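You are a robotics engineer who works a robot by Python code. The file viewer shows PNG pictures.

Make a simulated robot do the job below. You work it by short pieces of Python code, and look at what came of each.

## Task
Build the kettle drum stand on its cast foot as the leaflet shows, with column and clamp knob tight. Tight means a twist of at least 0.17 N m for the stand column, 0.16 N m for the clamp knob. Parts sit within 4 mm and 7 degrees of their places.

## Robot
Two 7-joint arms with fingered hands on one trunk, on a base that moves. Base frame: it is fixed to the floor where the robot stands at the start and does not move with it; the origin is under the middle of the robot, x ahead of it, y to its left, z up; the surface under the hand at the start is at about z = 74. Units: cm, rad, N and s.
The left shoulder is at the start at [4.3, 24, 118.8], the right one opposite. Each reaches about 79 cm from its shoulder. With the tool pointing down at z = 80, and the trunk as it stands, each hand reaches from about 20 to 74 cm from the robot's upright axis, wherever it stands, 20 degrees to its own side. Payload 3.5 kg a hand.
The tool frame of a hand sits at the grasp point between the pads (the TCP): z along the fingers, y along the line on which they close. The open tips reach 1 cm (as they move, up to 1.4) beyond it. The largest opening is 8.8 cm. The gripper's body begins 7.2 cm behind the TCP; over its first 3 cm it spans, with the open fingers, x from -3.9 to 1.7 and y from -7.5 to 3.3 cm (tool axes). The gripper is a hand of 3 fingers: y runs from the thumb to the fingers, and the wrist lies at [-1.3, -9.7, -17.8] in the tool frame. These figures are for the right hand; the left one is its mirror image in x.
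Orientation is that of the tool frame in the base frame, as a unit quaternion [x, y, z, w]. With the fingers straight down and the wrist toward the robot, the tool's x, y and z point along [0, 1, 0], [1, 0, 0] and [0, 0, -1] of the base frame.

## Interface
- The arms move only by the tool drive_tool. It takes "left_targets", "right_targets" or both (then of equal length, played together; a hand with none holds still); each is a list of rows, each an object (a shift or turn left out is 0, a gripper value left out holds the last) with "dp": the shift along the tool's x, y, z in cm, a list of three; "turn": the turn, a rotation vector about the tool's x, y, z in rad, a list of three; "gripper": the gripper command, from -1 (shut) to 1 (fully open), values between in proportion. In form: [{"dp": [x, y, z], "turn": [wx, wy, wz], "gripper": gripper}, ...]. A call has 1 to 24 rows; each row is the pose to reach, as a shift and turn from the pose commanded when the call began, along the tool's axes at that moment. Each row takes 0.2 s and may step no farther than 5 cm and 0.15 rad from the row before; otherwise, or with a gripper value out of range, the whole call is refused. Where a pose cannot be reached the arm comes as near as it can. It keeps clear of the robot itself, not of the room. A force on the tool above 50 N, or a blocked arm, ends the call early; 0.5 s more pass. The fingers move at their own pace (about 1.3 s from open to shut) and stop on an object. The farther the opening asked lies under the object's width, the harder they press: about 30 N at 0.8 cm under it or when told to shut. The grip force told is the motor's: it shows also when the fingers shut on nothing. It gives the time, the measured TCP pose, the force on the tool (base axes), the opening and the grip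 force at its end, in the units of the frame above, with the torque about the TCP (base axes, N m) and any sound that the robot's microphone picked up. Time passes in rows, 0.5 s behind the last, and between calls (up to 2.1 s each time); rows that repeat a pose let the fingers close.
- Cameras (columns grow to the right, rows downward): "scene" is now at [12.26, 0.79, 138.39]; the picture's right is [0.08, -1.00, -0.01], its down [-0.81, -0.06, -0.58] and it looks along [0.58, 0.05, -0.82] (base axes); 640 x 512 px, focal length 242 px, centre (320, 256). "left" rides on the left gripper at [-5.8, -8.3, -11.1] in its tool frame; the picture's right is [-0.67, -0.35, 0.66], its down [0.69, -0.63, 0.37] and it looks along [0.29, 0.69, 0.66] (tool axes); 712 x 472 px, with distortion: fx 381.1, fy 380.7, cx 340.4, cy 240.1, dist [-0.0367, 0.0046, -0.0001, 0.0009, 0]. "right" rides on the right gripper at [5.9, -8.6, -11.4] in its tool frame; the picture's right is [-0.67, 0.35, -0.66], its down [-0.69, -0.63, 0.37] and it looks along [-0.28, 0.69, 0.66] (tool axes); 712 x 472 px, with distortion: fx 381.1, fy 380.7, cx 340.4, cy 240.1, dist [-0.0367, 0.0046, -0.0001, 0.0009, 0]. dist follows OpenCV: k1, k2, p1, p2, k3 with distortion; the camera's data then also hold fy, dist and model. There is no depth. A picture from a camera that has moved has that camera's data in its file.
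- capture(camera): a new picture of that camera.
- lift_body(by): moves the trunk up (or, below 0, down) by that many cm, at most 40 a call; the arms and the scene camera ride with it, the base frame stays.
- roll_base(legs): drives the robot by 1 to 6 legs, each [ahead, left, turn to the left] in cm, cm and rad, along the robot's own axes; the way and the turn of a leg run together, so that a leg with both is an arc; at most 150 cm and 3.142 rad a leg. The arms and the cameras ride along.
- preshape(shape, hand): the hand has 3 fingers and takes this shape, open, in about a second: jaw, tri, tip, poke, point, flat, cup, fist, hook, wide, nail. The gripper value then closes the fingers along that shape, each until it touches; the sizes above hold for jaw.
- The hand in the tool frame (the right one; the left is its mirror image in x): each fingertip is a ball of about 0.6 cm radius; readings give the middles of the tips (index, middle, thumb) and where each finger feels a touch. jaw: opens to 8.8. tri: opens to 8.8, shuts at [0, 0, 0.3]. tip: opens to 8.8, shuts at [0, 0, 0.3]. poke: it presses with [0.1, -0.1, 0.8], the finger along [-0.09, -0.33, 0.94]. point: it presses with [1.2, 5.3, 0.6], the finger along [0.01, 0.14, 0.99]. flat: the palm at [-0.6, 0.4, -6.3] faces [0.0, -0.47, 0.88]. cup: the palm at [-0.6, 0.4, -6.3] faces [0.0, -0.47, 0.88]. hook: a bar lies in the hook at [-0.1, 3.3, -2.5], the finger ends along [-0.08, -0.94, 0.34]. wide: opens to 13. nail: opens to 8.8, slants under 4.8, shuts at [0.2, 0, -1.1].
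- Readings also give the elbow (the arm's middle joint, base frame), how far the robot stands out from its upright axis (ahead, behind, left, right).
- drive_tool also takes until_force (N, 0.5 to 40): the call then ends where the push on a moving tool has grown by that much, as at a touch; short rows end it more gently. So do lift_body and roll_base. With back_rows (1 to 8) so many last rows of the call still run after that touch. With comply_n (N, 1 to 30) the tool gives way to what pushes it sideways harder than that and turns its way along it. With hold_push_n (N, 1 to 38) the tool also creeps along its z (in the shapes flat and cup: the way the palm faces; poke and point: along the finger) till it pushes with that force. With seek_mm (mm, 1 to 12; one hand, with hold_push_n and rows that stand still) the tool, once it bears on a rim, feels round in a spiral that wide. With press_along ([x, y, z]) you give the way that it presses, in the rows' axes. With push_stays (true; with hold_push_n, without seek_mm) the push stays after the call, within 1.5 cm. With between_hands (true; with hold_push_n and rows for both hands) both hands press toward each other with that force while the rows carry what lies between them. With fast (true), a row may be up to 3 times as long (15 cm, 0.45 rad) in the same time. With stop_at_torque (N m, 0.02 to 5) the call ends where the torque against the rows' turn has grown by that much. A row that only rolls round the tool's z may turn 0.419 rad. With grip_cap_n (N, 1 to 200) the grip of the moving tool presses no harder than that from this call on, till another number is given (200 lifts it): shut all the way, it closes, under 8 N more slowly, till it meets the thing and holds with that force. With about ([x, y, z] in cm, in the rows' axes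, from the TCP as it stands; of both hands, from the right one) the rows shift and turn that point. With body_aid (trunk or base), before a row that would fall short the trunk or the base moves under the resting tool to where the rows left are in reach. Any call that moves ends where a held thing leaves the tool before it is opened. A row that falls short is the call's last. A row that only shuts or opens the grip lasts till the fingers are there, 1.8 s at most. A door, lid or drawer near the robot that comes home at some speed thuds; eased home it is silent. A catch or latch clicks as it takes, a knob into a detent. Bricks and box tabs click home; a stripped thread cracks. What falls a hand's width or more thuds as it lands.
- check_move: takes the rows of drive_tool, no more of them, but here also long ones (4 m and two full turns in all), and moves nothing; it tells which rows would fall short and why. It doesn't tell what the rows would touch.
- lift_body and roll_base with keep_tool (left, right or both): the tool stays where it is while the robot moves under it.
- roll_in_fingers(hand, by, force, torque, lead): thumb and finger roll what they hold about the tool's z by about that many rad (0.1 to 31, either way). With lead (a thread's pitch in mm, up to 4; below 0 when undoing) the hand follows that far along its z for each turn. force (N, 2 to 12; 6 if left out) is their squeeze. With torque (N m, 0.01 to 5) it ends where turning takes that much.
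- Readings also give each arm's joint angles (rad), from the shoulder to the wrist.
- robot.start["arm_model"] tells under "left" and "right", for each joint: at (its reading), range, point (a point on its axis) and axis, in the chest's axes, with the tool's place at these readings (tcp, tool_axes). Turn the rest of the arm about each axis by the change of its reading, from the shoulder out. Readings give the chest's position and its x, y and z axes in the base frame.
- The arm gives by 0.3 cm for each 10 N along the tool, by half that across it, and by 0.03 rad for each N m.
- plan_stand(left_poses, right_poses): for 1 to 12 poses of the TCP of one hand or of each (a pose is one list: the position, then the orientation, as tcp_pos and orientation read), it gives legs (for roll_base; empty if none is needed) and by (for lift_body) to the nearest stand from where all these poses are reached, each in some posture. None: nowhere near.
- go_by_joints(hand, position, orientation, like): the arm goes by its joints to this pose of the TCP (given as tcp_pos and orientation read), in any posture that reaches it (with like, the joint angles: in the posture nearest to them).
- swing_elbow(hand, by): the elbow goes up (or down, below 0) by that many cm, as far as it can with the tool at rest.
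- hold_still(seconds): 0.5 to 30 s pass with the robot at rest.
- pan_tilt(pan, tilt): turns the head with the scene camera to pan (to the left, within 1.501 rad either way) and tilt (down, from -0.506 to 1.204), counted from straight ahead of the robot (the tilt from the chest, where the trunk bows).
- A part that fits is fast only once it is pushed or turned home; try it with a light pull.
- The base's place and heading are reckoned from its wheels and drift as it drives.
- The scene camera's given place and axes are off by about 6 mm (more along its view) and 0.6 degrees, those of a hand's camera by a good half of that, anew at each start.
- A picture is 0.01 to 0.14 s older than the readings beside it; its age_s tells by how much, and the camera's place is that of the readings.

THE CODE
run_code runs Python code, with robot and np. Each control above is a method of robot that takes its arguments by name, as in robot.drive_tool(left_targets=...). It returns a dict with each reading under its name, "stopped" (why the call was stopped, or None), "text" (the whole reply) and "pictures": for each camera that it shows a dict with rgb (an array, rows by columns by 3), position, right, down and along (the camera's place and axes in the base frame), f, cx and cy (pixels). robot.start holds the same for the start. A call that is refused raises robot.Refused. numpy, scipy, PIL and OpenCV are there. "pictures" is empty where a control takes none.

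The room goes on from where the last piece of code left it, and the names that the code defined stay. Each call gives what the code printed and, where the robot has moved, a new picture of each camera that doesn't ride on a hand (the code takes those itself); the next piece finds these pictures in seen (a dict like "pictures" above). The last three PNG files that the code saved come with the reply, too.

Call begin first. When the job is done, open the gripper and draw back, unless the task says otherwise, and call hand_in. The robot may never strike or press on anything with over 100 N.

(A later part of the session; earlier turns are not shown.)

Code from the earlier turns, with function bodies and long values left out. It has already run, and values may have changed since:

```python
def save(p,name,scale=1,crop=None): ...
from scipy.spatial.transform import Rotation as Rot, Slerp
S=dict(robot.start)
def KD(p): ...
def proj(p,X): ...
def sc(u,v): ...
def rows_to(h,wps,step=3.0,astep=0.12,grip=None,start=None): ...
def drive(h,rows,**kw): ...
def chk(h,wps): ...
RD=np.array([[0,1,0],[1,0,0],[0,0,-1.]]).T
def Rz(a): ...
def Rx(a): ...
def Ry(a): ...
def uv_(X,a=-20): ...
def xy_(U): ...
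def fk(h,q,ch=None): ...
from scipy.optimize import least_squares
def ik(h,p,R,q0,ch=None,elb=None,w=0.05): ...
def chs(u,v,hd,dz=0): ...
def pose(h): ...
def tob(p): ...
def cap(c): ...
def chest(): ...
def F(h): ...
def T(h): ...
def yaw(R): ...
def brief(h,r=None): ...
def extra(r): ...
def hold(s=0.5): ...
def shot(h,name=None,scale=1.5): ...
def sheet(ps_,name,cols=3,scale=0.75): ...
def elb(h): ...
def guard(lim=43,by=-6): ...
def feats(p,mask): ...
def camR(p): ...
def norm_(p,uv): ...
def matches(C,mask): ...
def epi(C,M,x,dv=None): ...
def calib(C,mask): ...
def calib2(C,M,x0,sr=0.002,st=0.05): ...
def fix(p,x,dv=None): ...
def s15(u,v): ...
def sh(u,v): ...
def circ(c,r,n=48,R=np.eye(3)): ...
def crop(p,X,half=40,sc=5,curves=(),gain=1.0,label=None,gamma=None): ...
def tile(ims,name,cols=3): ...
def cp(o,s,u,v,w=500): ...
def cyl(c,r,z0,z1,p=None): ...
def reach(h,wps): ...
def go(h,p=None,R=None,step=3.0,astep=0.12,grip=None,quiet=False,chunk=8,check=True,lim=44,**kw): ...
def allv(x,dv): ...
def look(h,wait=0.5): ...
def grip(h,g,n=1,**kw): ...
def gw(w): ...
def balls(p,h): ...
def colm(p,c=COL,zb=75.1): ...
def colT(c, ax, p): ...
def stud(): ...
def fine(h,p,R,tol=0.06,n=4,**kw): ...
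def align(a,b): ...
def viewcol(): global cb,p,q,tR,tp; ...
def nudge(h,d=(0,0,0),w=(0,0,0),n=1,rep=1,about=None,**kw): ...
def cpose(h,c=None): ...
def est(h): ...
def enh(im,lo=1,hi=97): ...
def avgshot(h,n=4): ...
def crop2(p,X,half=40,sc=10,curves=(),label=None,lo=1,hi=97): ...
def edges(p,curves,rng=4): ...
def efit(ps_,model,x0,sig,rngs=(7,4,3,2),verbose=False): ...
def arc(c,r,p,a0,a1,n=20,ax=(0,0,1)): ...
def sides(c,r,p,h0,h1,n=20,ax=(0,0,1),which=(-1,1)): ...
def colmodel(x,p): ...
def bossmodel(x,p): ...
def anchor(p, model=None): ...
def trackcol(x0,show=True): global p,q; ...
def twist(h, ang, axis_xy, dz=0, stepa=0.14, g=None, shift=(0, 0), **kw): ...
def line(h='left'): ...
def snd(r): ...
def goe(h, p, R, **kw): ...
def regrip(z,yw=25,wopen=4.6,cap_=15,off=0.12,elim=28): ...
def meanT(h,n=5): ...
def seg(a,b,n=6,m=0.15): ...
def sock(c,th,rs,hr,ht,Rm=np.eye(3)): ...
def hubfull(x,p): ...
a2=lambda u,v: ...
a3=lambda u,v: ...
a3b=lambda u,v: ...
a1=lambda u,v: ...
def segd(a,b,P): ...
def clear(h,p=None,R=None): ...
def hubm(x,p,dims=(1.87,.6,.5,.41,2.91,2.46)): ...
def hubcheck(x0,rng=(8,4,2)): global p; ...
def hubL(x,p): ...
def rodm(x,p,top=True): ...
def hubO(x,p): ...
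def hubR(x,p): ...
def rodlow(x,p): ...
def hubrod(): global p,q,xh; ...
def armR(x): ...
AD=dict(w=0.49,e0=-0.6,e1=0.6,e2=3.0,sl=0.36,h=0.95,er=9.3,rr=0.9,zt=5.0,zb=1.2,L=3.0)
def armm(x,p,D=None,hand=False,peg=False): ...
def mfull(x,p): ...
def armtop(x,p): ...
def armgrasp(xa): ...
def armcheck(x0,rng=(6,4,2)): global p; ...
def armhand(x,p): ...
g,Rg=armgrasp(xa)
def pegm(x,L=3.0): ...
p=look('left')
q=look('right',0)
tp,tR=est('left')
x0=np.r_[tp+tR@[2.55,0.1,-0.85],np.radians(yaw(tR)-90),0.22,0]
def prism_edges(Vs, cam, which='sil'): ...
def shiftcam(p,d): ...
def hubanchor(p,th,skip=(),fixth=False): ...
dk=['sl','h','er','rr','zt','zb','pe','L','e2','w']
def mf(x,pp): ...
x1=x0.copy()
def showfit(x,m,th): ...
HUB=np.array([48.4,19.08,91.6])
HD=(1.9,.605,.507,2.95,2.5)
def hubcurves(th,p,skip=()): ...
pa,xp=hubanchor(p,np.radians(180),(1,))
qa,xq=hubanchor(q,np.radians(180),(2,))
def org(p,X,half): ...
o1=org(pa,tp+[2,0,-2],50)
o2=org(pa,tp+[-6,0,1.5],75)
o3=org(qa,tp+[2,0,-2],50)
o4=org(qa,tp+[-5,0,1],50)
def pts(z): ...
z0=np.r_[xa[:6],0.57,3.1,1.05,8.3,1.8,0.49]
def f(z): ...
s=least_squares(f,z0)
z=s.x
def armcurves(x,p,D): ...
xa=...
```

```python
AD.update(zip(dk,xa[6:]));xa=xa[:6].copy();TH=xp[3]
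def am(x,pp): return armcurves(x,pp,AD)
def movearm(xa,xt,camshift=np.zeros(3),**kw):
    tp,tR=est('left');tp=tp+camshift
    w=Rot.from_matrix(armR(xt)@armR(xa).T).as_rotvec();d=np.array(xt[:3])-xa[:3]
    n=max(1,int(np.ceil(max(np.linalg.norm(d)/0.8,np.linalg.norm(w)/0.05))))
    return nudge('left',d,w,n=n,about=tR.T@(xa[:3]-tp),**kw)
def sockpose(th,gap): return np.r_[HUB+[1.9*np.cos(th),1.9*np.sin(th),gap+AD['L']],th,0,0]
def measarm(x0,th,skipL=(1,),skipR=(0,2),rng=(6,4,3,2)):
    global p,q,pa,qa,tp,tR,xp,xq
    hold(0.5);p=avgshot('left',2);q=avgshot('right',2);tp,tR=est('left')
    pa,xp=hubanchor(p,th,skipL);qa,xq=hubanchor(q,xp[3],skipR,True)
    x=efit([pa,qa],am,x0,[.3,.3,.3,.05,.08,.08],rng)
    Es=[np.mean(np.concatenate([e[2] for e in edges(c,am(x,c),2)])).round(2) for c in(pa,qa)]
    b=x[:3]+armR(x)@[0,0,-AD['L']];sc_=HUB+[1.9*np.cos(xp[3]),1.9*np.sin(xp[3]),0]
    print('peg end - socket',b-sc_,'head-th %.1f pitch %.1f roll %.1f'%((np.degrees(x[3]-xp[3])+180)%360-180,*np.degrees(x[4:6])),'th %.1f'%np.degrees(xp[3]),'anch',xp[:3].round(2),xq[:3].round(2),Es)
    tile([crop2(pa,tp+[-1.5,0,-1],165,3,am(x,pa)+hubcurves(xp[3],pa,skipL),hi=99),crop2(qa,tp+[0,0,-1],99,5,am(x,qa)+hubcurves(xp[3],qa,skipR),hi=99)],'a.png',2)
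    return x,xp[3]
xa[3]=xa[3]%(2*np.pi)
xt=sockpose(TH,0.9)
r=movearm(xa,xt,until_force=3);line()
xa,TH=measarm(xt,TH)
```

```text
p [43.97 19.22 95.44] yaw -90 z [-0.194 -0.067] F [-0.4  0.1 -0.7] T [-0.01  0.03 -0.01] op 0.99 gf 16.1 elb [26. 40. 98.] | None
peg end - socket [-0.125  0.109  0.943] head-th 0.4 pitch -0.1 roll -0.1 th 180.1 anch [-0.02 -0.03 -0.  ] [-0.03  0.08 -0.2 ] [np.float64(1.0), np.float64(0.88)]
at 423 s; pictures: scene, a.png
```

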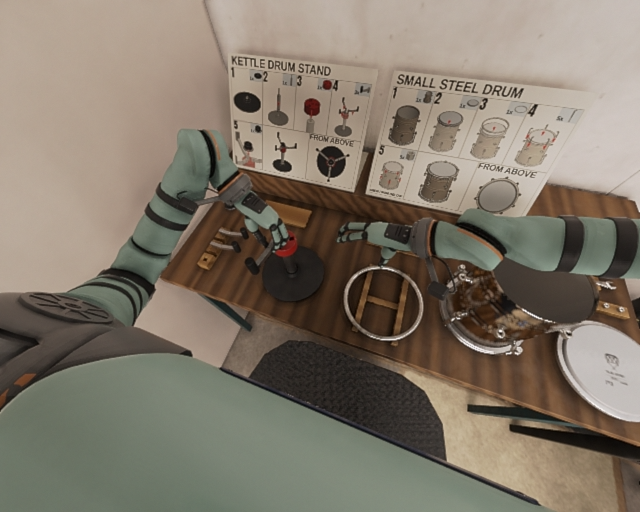

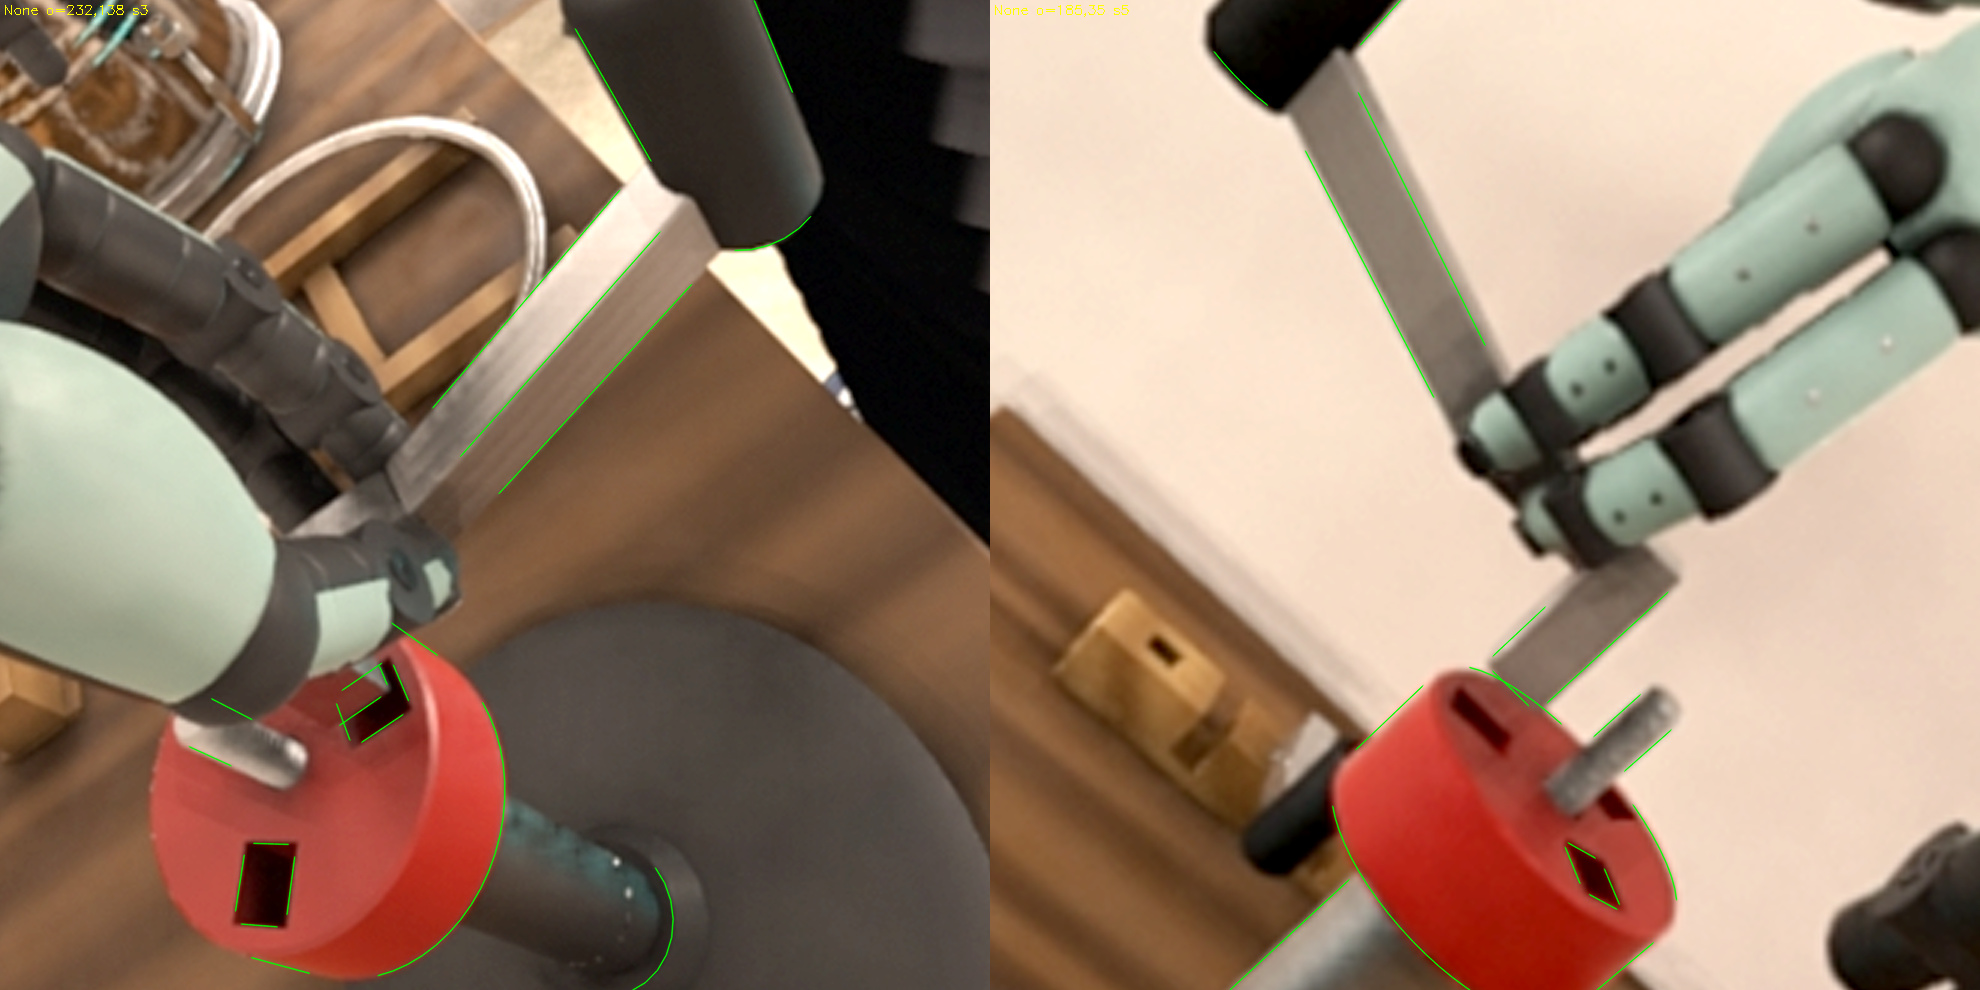

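```python
xt=sockpose(TH,0.45);r=movearm(xa,xt,until_force=3)
xa,TH=measarm(xt,TH,skipL=(0,1))
e=sockpose(TH,0)[:2]-(xa[:3]+armR(xa)@[0,0,-AD['L']])[:2]
if np.linalg.norm(e)<0.15:
    if np.linalg.norm(e)>0.03: nudge('left',(e[0],e[1],0))
    z0=est('left')[0][2]
    r=nudge('left',(0,0,-3.0),n=18,until_force=3.5);line();print('down',z0-est('left')[0][2]);extra(r)
    p=look('left');q=look('right',0);tp,tR=est('left')
    tile([crop2(p,tp+[-1.5,0,-1],165,3,hi=99),crop2(q,tp+[0,0,-1],99,5,hi=99)],'c.png',2)
```

```text
peg end - socket [-0.05  -0.126  0.379] head-th 0.5 pitch -0.2 roll 0.0 th 179.3 anch [0.06 0.02 0.01] [-0.03  0.05 -0.18] [np.float64(0.86), np.float64(0.96)]
 p [44.09 19.25 92.4 ] yaw -90 z [-0.194 -0.065] F [-1.  -0.8  1.1] T [ 0.02 -0.02 -0.04] op 0.99 gf 16.1 elb [25. 39. 96.] | stopped in row 18 (left hand): the force on the tool changed by as much as was asked; the commanded pose now lies on the row's line, as far along as the tool got
down 2.5114330390095745
   | left_touch: [[-0.55, 0.64, 0.26], [0.88, 0.59, 0.22], [-0.11, -0.4, 0.2]]
   | left joints allow a turn about the tool's z of: [1.047, -1.396]
   | stopped in row 18 (left hand): the force on the tool changed by as much as was asked; the commanded pose now lies on the row's line, as far along as the tool got
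at 429 s; pictures: scene, a.png, c.png
```

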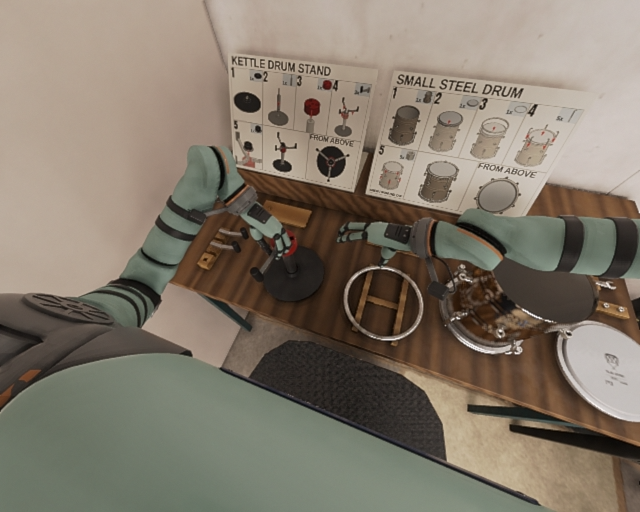

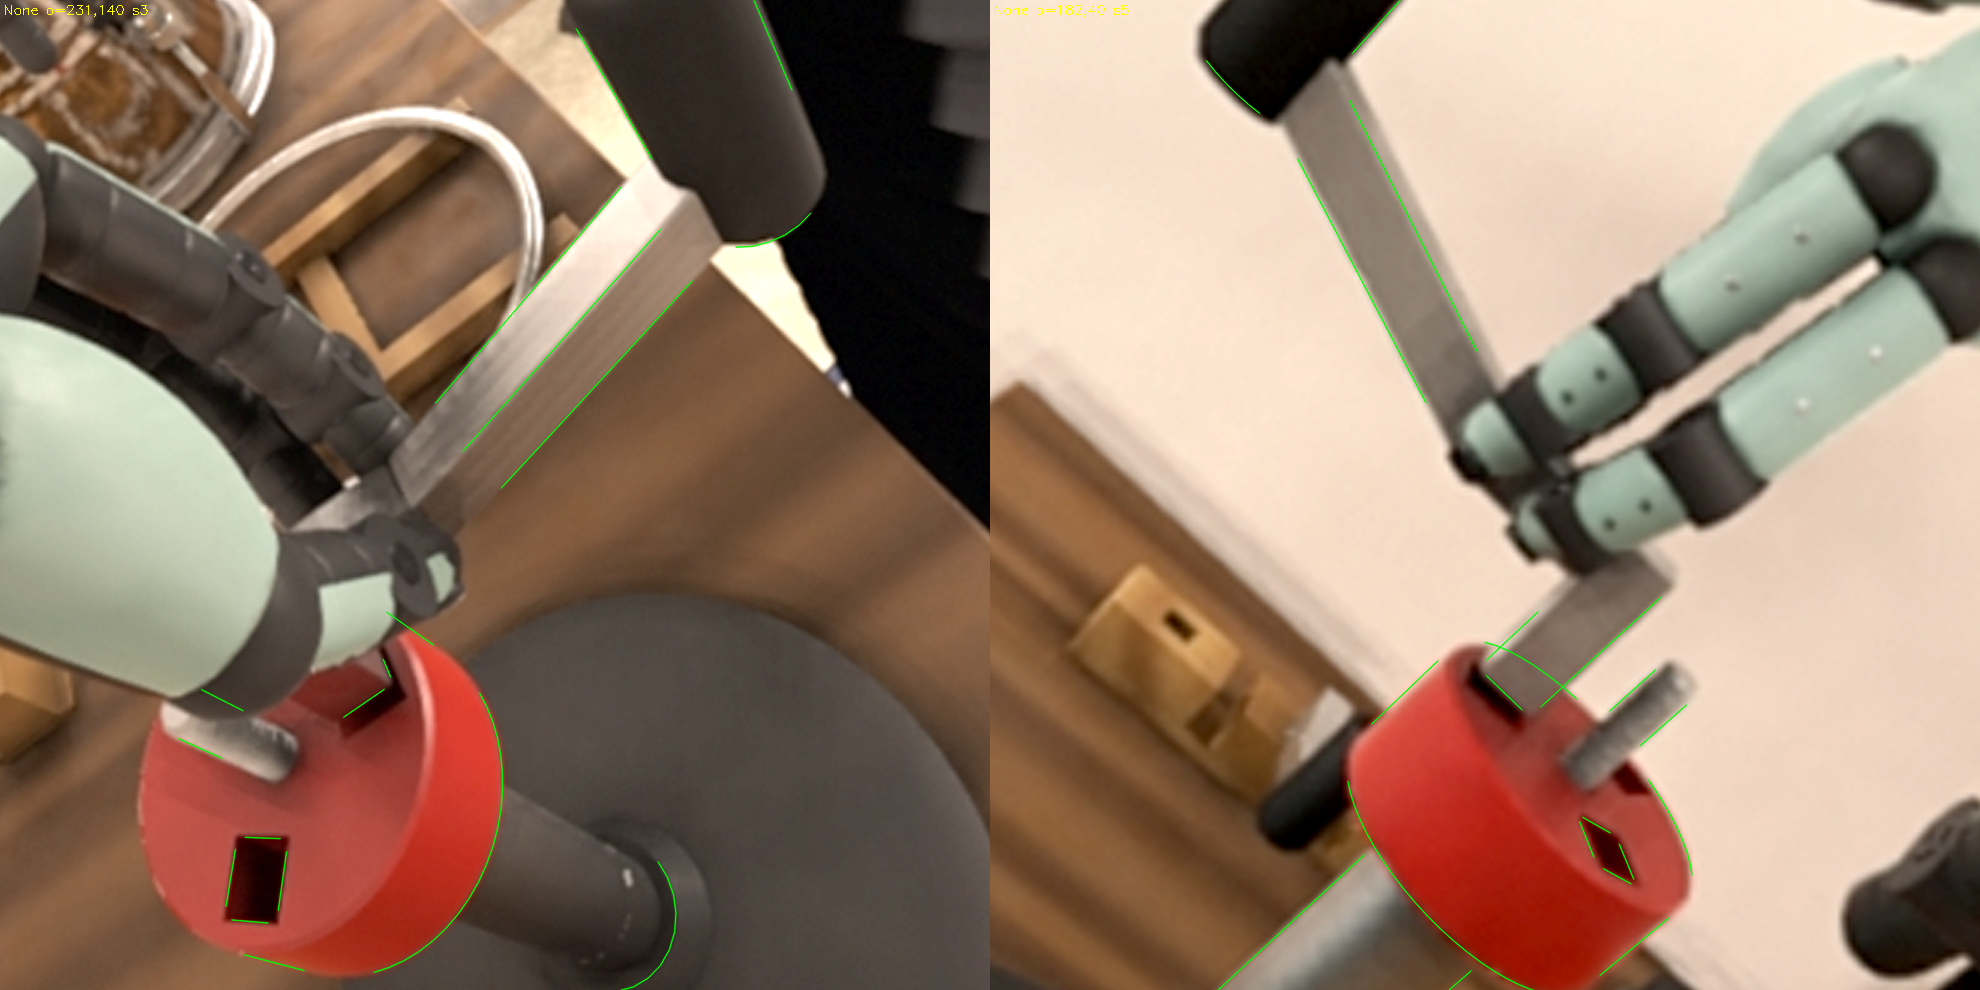

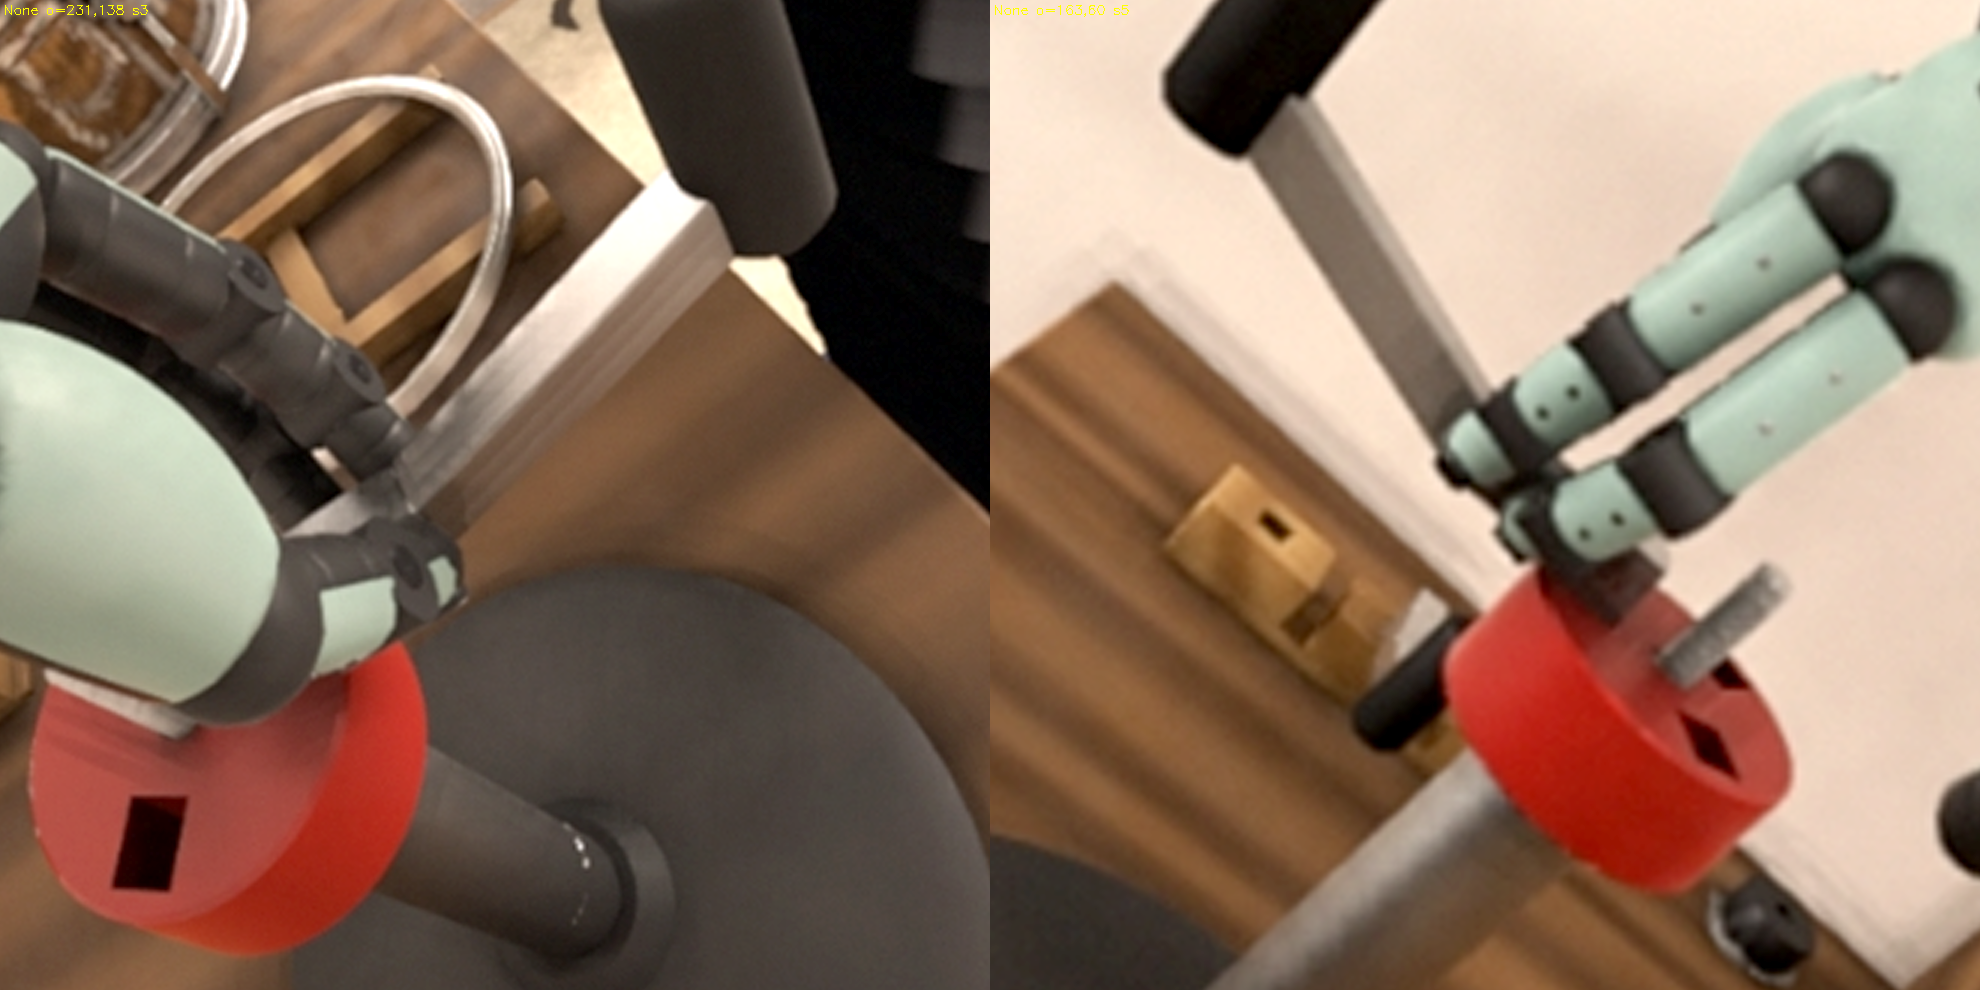

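```python
def presshome(f=4,n=5):
    z0=est('left')[0][2];R0=pose('left')[1]
    r=drive('left',[{'gripper':-1}]*n,hold_push_n=f,press_along=(R0.T@[0,0,-1.]).tolist());line();snd(r);print('  sank',round(z0-est('left')[0][2],2))
    return r
presshome(4)
nudge('left',(0,0,0.1))
def swingposes(a):
    p0,R0=est('left');c=np.r_[HUB[:2],p0[2]];return [(c+Rz(k)@(p0-c),Rz(k)@R0) for k in np.linspace(0,a,5)[1:]]
print(reach('left',swingposes(120)))
print([uv.round(0) for uv in [pose('right')[0]+pose('right')[1]@np.array(t) for t in S['right_fingertips']]])
```

```text
p [44.12 19.28 92.36] yaw -90 z [-0.194 -0.066] F [-2.7 -0.4  3. ] T [-0.03 -0.02  0.02] op 0.95 gf 16.1 elb [25. 39. 96.] | None
   | left joints allow a turn about the tool's z of: [1.222, -1.396]
  sank 0.03
(True, 'every row is in reach')
[array([48.,  6., 98.]), array([50.,  6., 98.]), array([48., -3., 94.])]
at 431 s; pictures: scene
```

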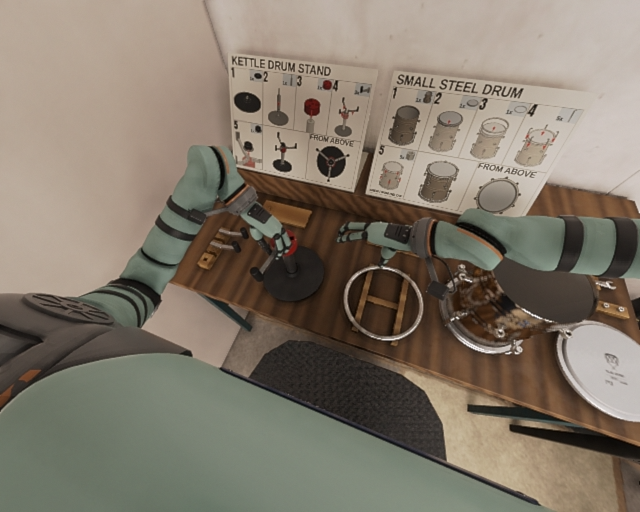

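```python
RW=([48.5,1,96],Rz(84)@Ry(-24)@RD);RW2=([48.5,-6,97],Rz(84)@Ry(-24)@RD)
go('right',*RW2)
def swing(total=120,parts=4):
    for k in range(parts):
        f=F('left')
        r=twist('left',-np.radians(total/parts),HUB[:2],stepa=0.09,shift=tuple(np.clip(f[:2]*0.02,-.08,.08)) if np.linalg.norm(f[:2])>2 else (0,0),until_force=6);line()
        if r['stopped']: break
    return r
r=swing()
p=look('left');q=look('right',0)
sheet([p,q],'a.png',2,1.4)
```

```text
right p [48.234 -5.92  97.15 ] yaw 84.0 z [ 0.043  0.405 -0.913] F [ 0.2  0.2 -0.7] T [-0.006 -0.013  0.02 ] open 8.55 gf 0.0 elb [ 41. -45. 126.] stop None
   err [-0.266  0.08   0.15 ] 0.001
 p [44.7  17.   92.45] yaw -60 z [-0.137 -0.155] F [-0.5  0.3  0.3] T [0.05 0.04 0.02] op 0.92 gf 16.1 elb [21. 35. 93.] | None
 p [46.21 15.36 92.46] yaw -30 z [-0.042 -0.206] F [-0.5 -1.8  1.2] T [ 0.05 -0.01  0.  ] op 0.92 gf 15.7 elb [18. 29. 90.] | None
 p [48.34 14.79 92.41] yaw -0 z [ 0.068 -0.199] F [-0.6 -0.5  0.7] T [ 0.05  0.01 -0.01] op 0.92 gf 16.4 elb [17. 26. 89.] | None
 p [50.51 15.42 92.52] yaw 30 z [ 0.158 -0.139] F [ 0.3 -0.4  0.9] T [-0.04  0.01  0.02] op 0.92 gf 15.6 elb [21. 26. 90.] | None
at 439 s; pictures: scene, a.png
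```

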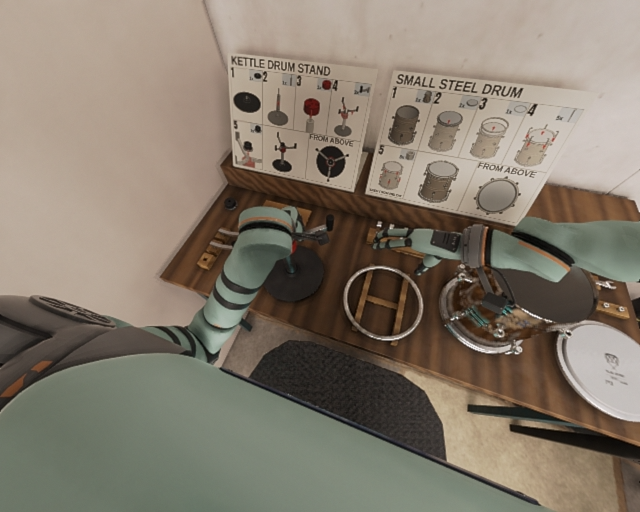

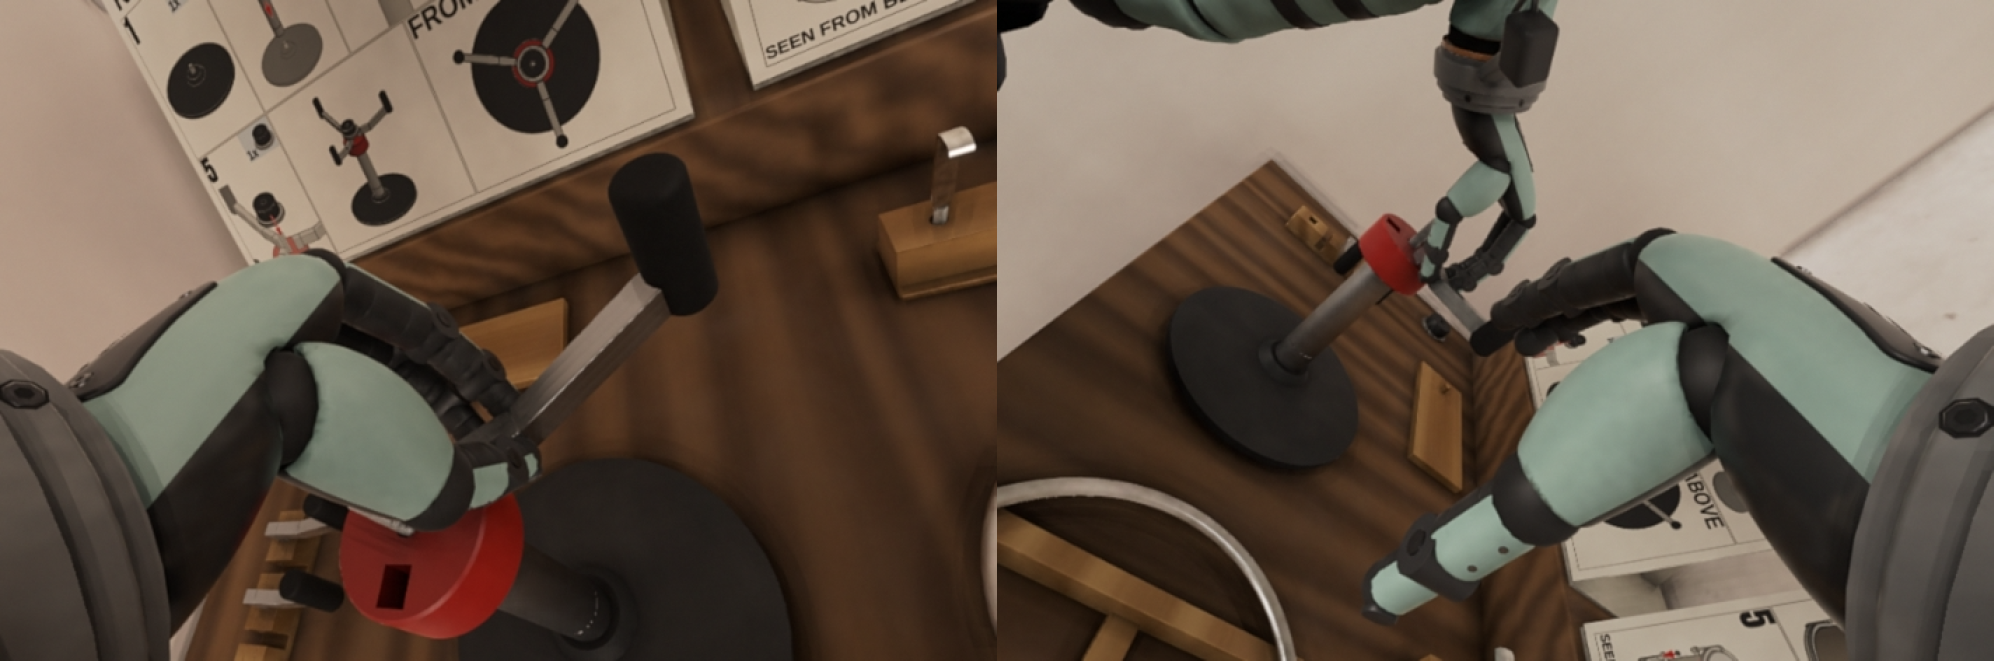

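```python
r=drive('left',[{'gripper':gw(w)} for w in(1.4,2.0,2.6,3.0,3.0)]);line()
p0,R0=est('left')
print(reach('left',[(p0+[0,0,4],R0),([53,24,98],RD)]))
go('left',p0+[0,0,4],R0,step=1,until_force=4)
go('left',[53,24,98.5],RD,step=1.5,until_force=4)
go('left',[50,28,98.5],Rz(-50)@RD,step=1.5,until_force=4)
p=look('left');q=look('right',0)
pa,xp=hubanchor(p,np.radians(180),(1,));print(xp,np.degrees(xp[3]))
x1=sockpose(xp[3]+2*np.pi/3,-2.15)
tile([crop2(pa,HUB+[1,-3,1],140,4,armm(x1,pa)+hubcurves(xp[3],pa),hi=99),crop2(q,HUB+[0,0,1],70,8,hi=99)],'a.png',2)
```

```text
p [50.44 15.54 92.34] yaw 30 z [ 0.157 -0.142] F [ 0.4 -0.1  0.4] T [ 0.02 -0.    0.02] op 3.12 gf 0.0 elb [21. 26. 90.] | None
(True, 'every row is in reach')
left p [50.38  15.432 96.32 ] yaw 29.9 z [ 0.159 -0.143 -0.977] F [-0.2 -0.2 -0.4] T [ 0.007 -0.019  0.01 ] open 3.12 gf 0.1 elb [23. 20. 89.] stop None
   err [-0.055 -0.111 -0.019] 0.003
left p [53.052 24.056 98.47 ] yaw -0.2 z [ 0.003  0.    -1.   ] F [ 0.1 -1.  -0.7] T [0.028 0.01  0.01 ] open 3.12 gf 0.1 elb [27. 34. 94.] stop None
   err [ 0.052  0.056 -0.03 ] 0.005
left p [50.011 28.025 98.65 ] yaw -50.1 z [-0.002  0.003 -1.   ] F [-0.4  0.4  0.1] T [-0.013  0.006  0.   ] open 3.12 gf 0.1 elb [24. 39. 96.] stop None
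   err [0.011 0.025 0.15 ] 0.004
[0.004 0.073 0.536 3.131] 179.39950049768066
at 451 s; pictures: scene
```

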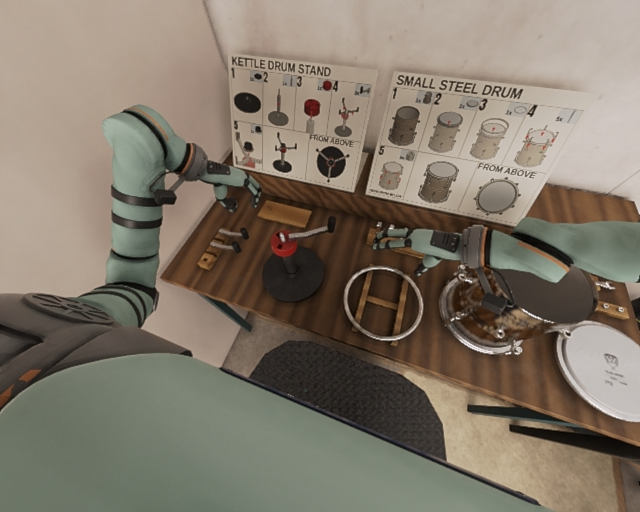

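View /workdir/runs/start0/a.png

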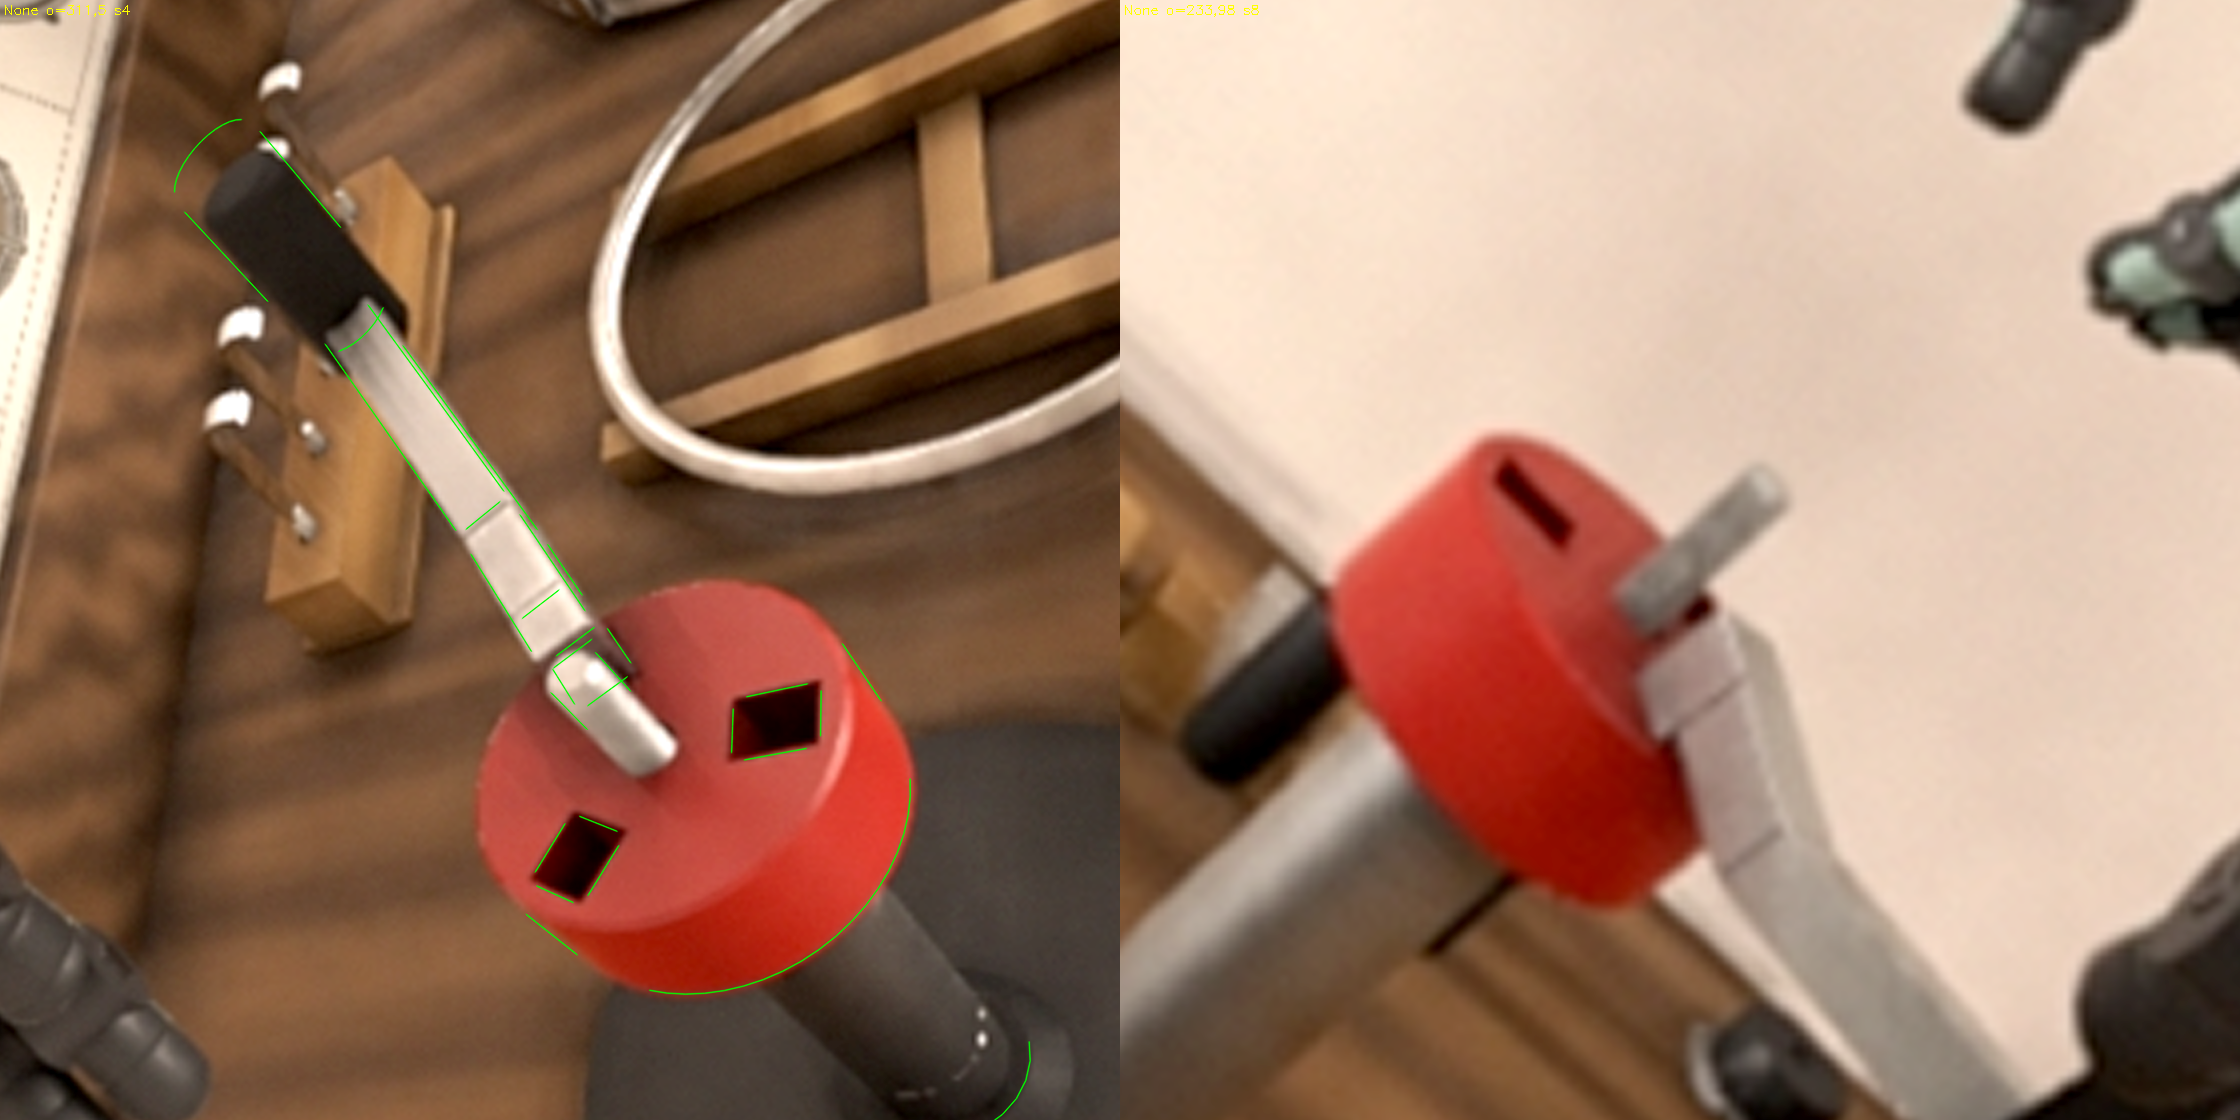

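```python
def armtop(x,p):
    cs=armm(x,p);return cs[:1]+cs[2:-1]
def approach(u):
    global p,xa,g,Rg
    grip('left',gw(2.7))
    go('left',[u,40,93],RD,quiet=True,lim=42)
    guard(38,-5)
    go('left',[u,42.7,82],Rz(0.5)@RD,step=1.5,until_force=5,lim=42)
    p=look('left')
    xa=efit([p],armtop,[u,45.17,77.88,-1.565,0.04,0],[.3,.3,.05,.05,.03,.02],(8,5,3,2),True);print(xa,est('left')[0])
    g,Rg=armgrasp(xa)
    tile([crop2(p,[u,41,79],165,3,armm(xa,p)+balls(p,'left'),hi=99)],'a.png',1)
approach(48.33)
```

```text
left p [48.428 42.9   81.86 ] yaw 0.2 z [-0.002  0.001 -1.   ] F [-0.3 -0.5  0.7] T [ 0.    0.   -0.01] open 2.68 gf 0.1 elb [16. 29. 90.] stop None
   err [ 0.098  0.2   -0.14 ] 0.005
  fit med 0.19
[48.267 45.144 78.109 -1.55   0.041  0.011] [48.495 42.909 81.943]
at 461 s; pictures: scene, a.png
```

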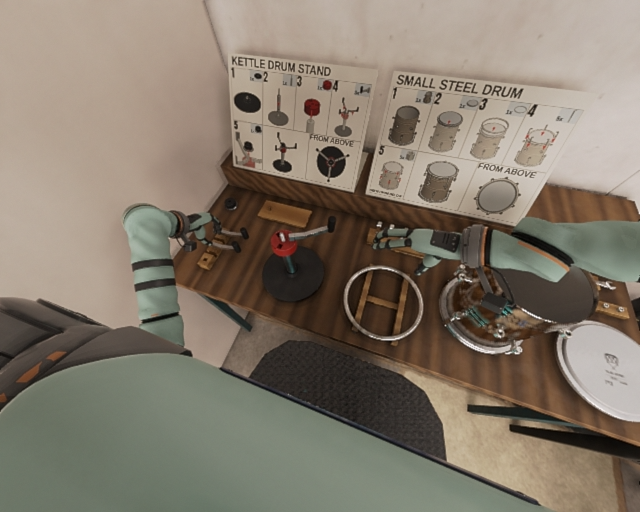

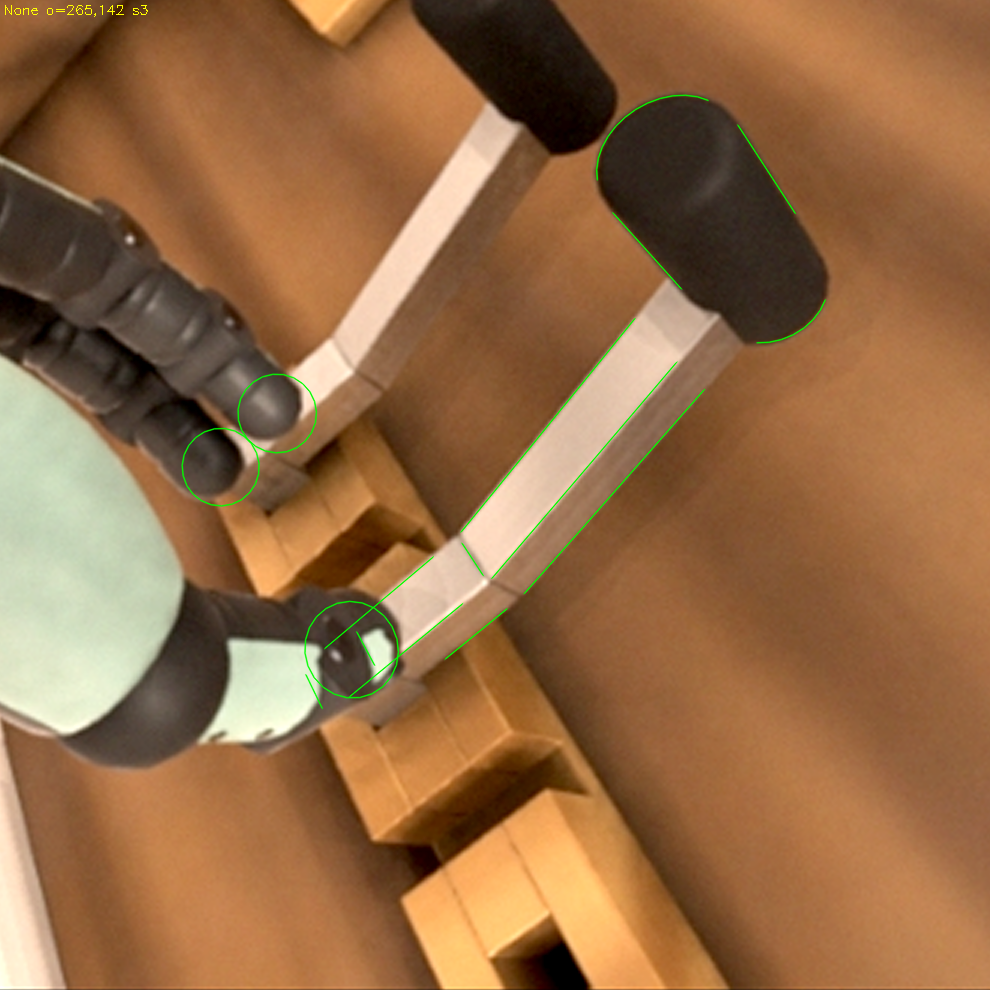

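```python
def pickarm(xa):
    global p
    g,Rg=armgrasp(xa);g=g+[-0.08,0,-0.05]
    r=goe('left',g+[0,0,1.8],Rg,step=0.8,until_force=3);line()
    x=armcheck(xa)
    if r['stopped'] or np.linalg.norm(x[:2]-xa[:2])>0.4: return False
    r=goe('left',g,Rg,step=0.5,until_force=3);line();x=armcheck(x)
    if r['stopped'] or np.linalg.norm(x[:2]-xa[:2])>0.45: return False
    r=drive('left',[{'gripper':gw(w)} for w in (2.3,1.9,1.5,1.2,0.9,0.6)]+[{'gripper':-1}]*3,grip_cap_n=18);line();print(r['left_touch'])
    r=nudge('left',(0,0,2.5),n=8,until_force=7);line()
    if r['stopped']: return False
    r=nudge('left',(0,0,5),n=4);r=hold(0.6);line();print(r['left_touch'],r['left_mean force'])
    return True
ok=pickarm(np.array([48.35,45.18,77.92,-1.56,0.04,0]));print(ok)
p=look('left');save(p,'a.png',1.3)
```

```text
p [48.41 42.63 79.32] yaw 1 z [-0.     0.001] F [-0.4 -0.9  0.5] T [ 0.   -0.01 -0.01] op 2.68 gf 0.0 elb [15. 29. 90.] | None
arm [48.088 45.22  78.144 -1.535  0.046  0.014] edge 0.99
 p [48.09 42.56 77.58] yaw 1 z [-0.001  0.002] F [ 0.  -0.4 -0.1] T [ 0.02 -0.    0.02] op 2.68 gf 0.0 elb [14. 28. 89.] | None
arm [47.927 45.23  78.139 -1.528  0.048  0.017] edge 1.0
 p [48.11 42.58 77.58] yaw 1 z [-0.001  0.001] F [0.8 0.3 0.1] T [-0.02 -0.01  0.05] op 0.8 gf 17.9 elb [14. 28. 89.] | None
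[[-0.59, 0.57, 0.29], [1.0, 0.61, 0.21], [-0.06, -0.4, 0.21]]
 p [48.23 42.44 80.22] yaw 1 z [-0.001  0.001] F [-0.4  0.2 -0.6] T [0.03 0.   0.  ] op 0.79 gf 17.9 elb [15. 29. 90.] | None
 p [48.2  42.59 85.13] yaw 1 z [-0.     0.002] F [-1.2  0.2 -0.6] T [ 0.02 -0.02  0.03] op 0.8 gf 18.3 elb [15. 32. 91.] | None
[[-0.6, 0.52, 0.3], [0.86, 0.62, 0.13], [-0.15, -0.47, 0.24]] [-0.4, -0.15, -0.52]
True
at 472 s; pictures: scene, a.png
```

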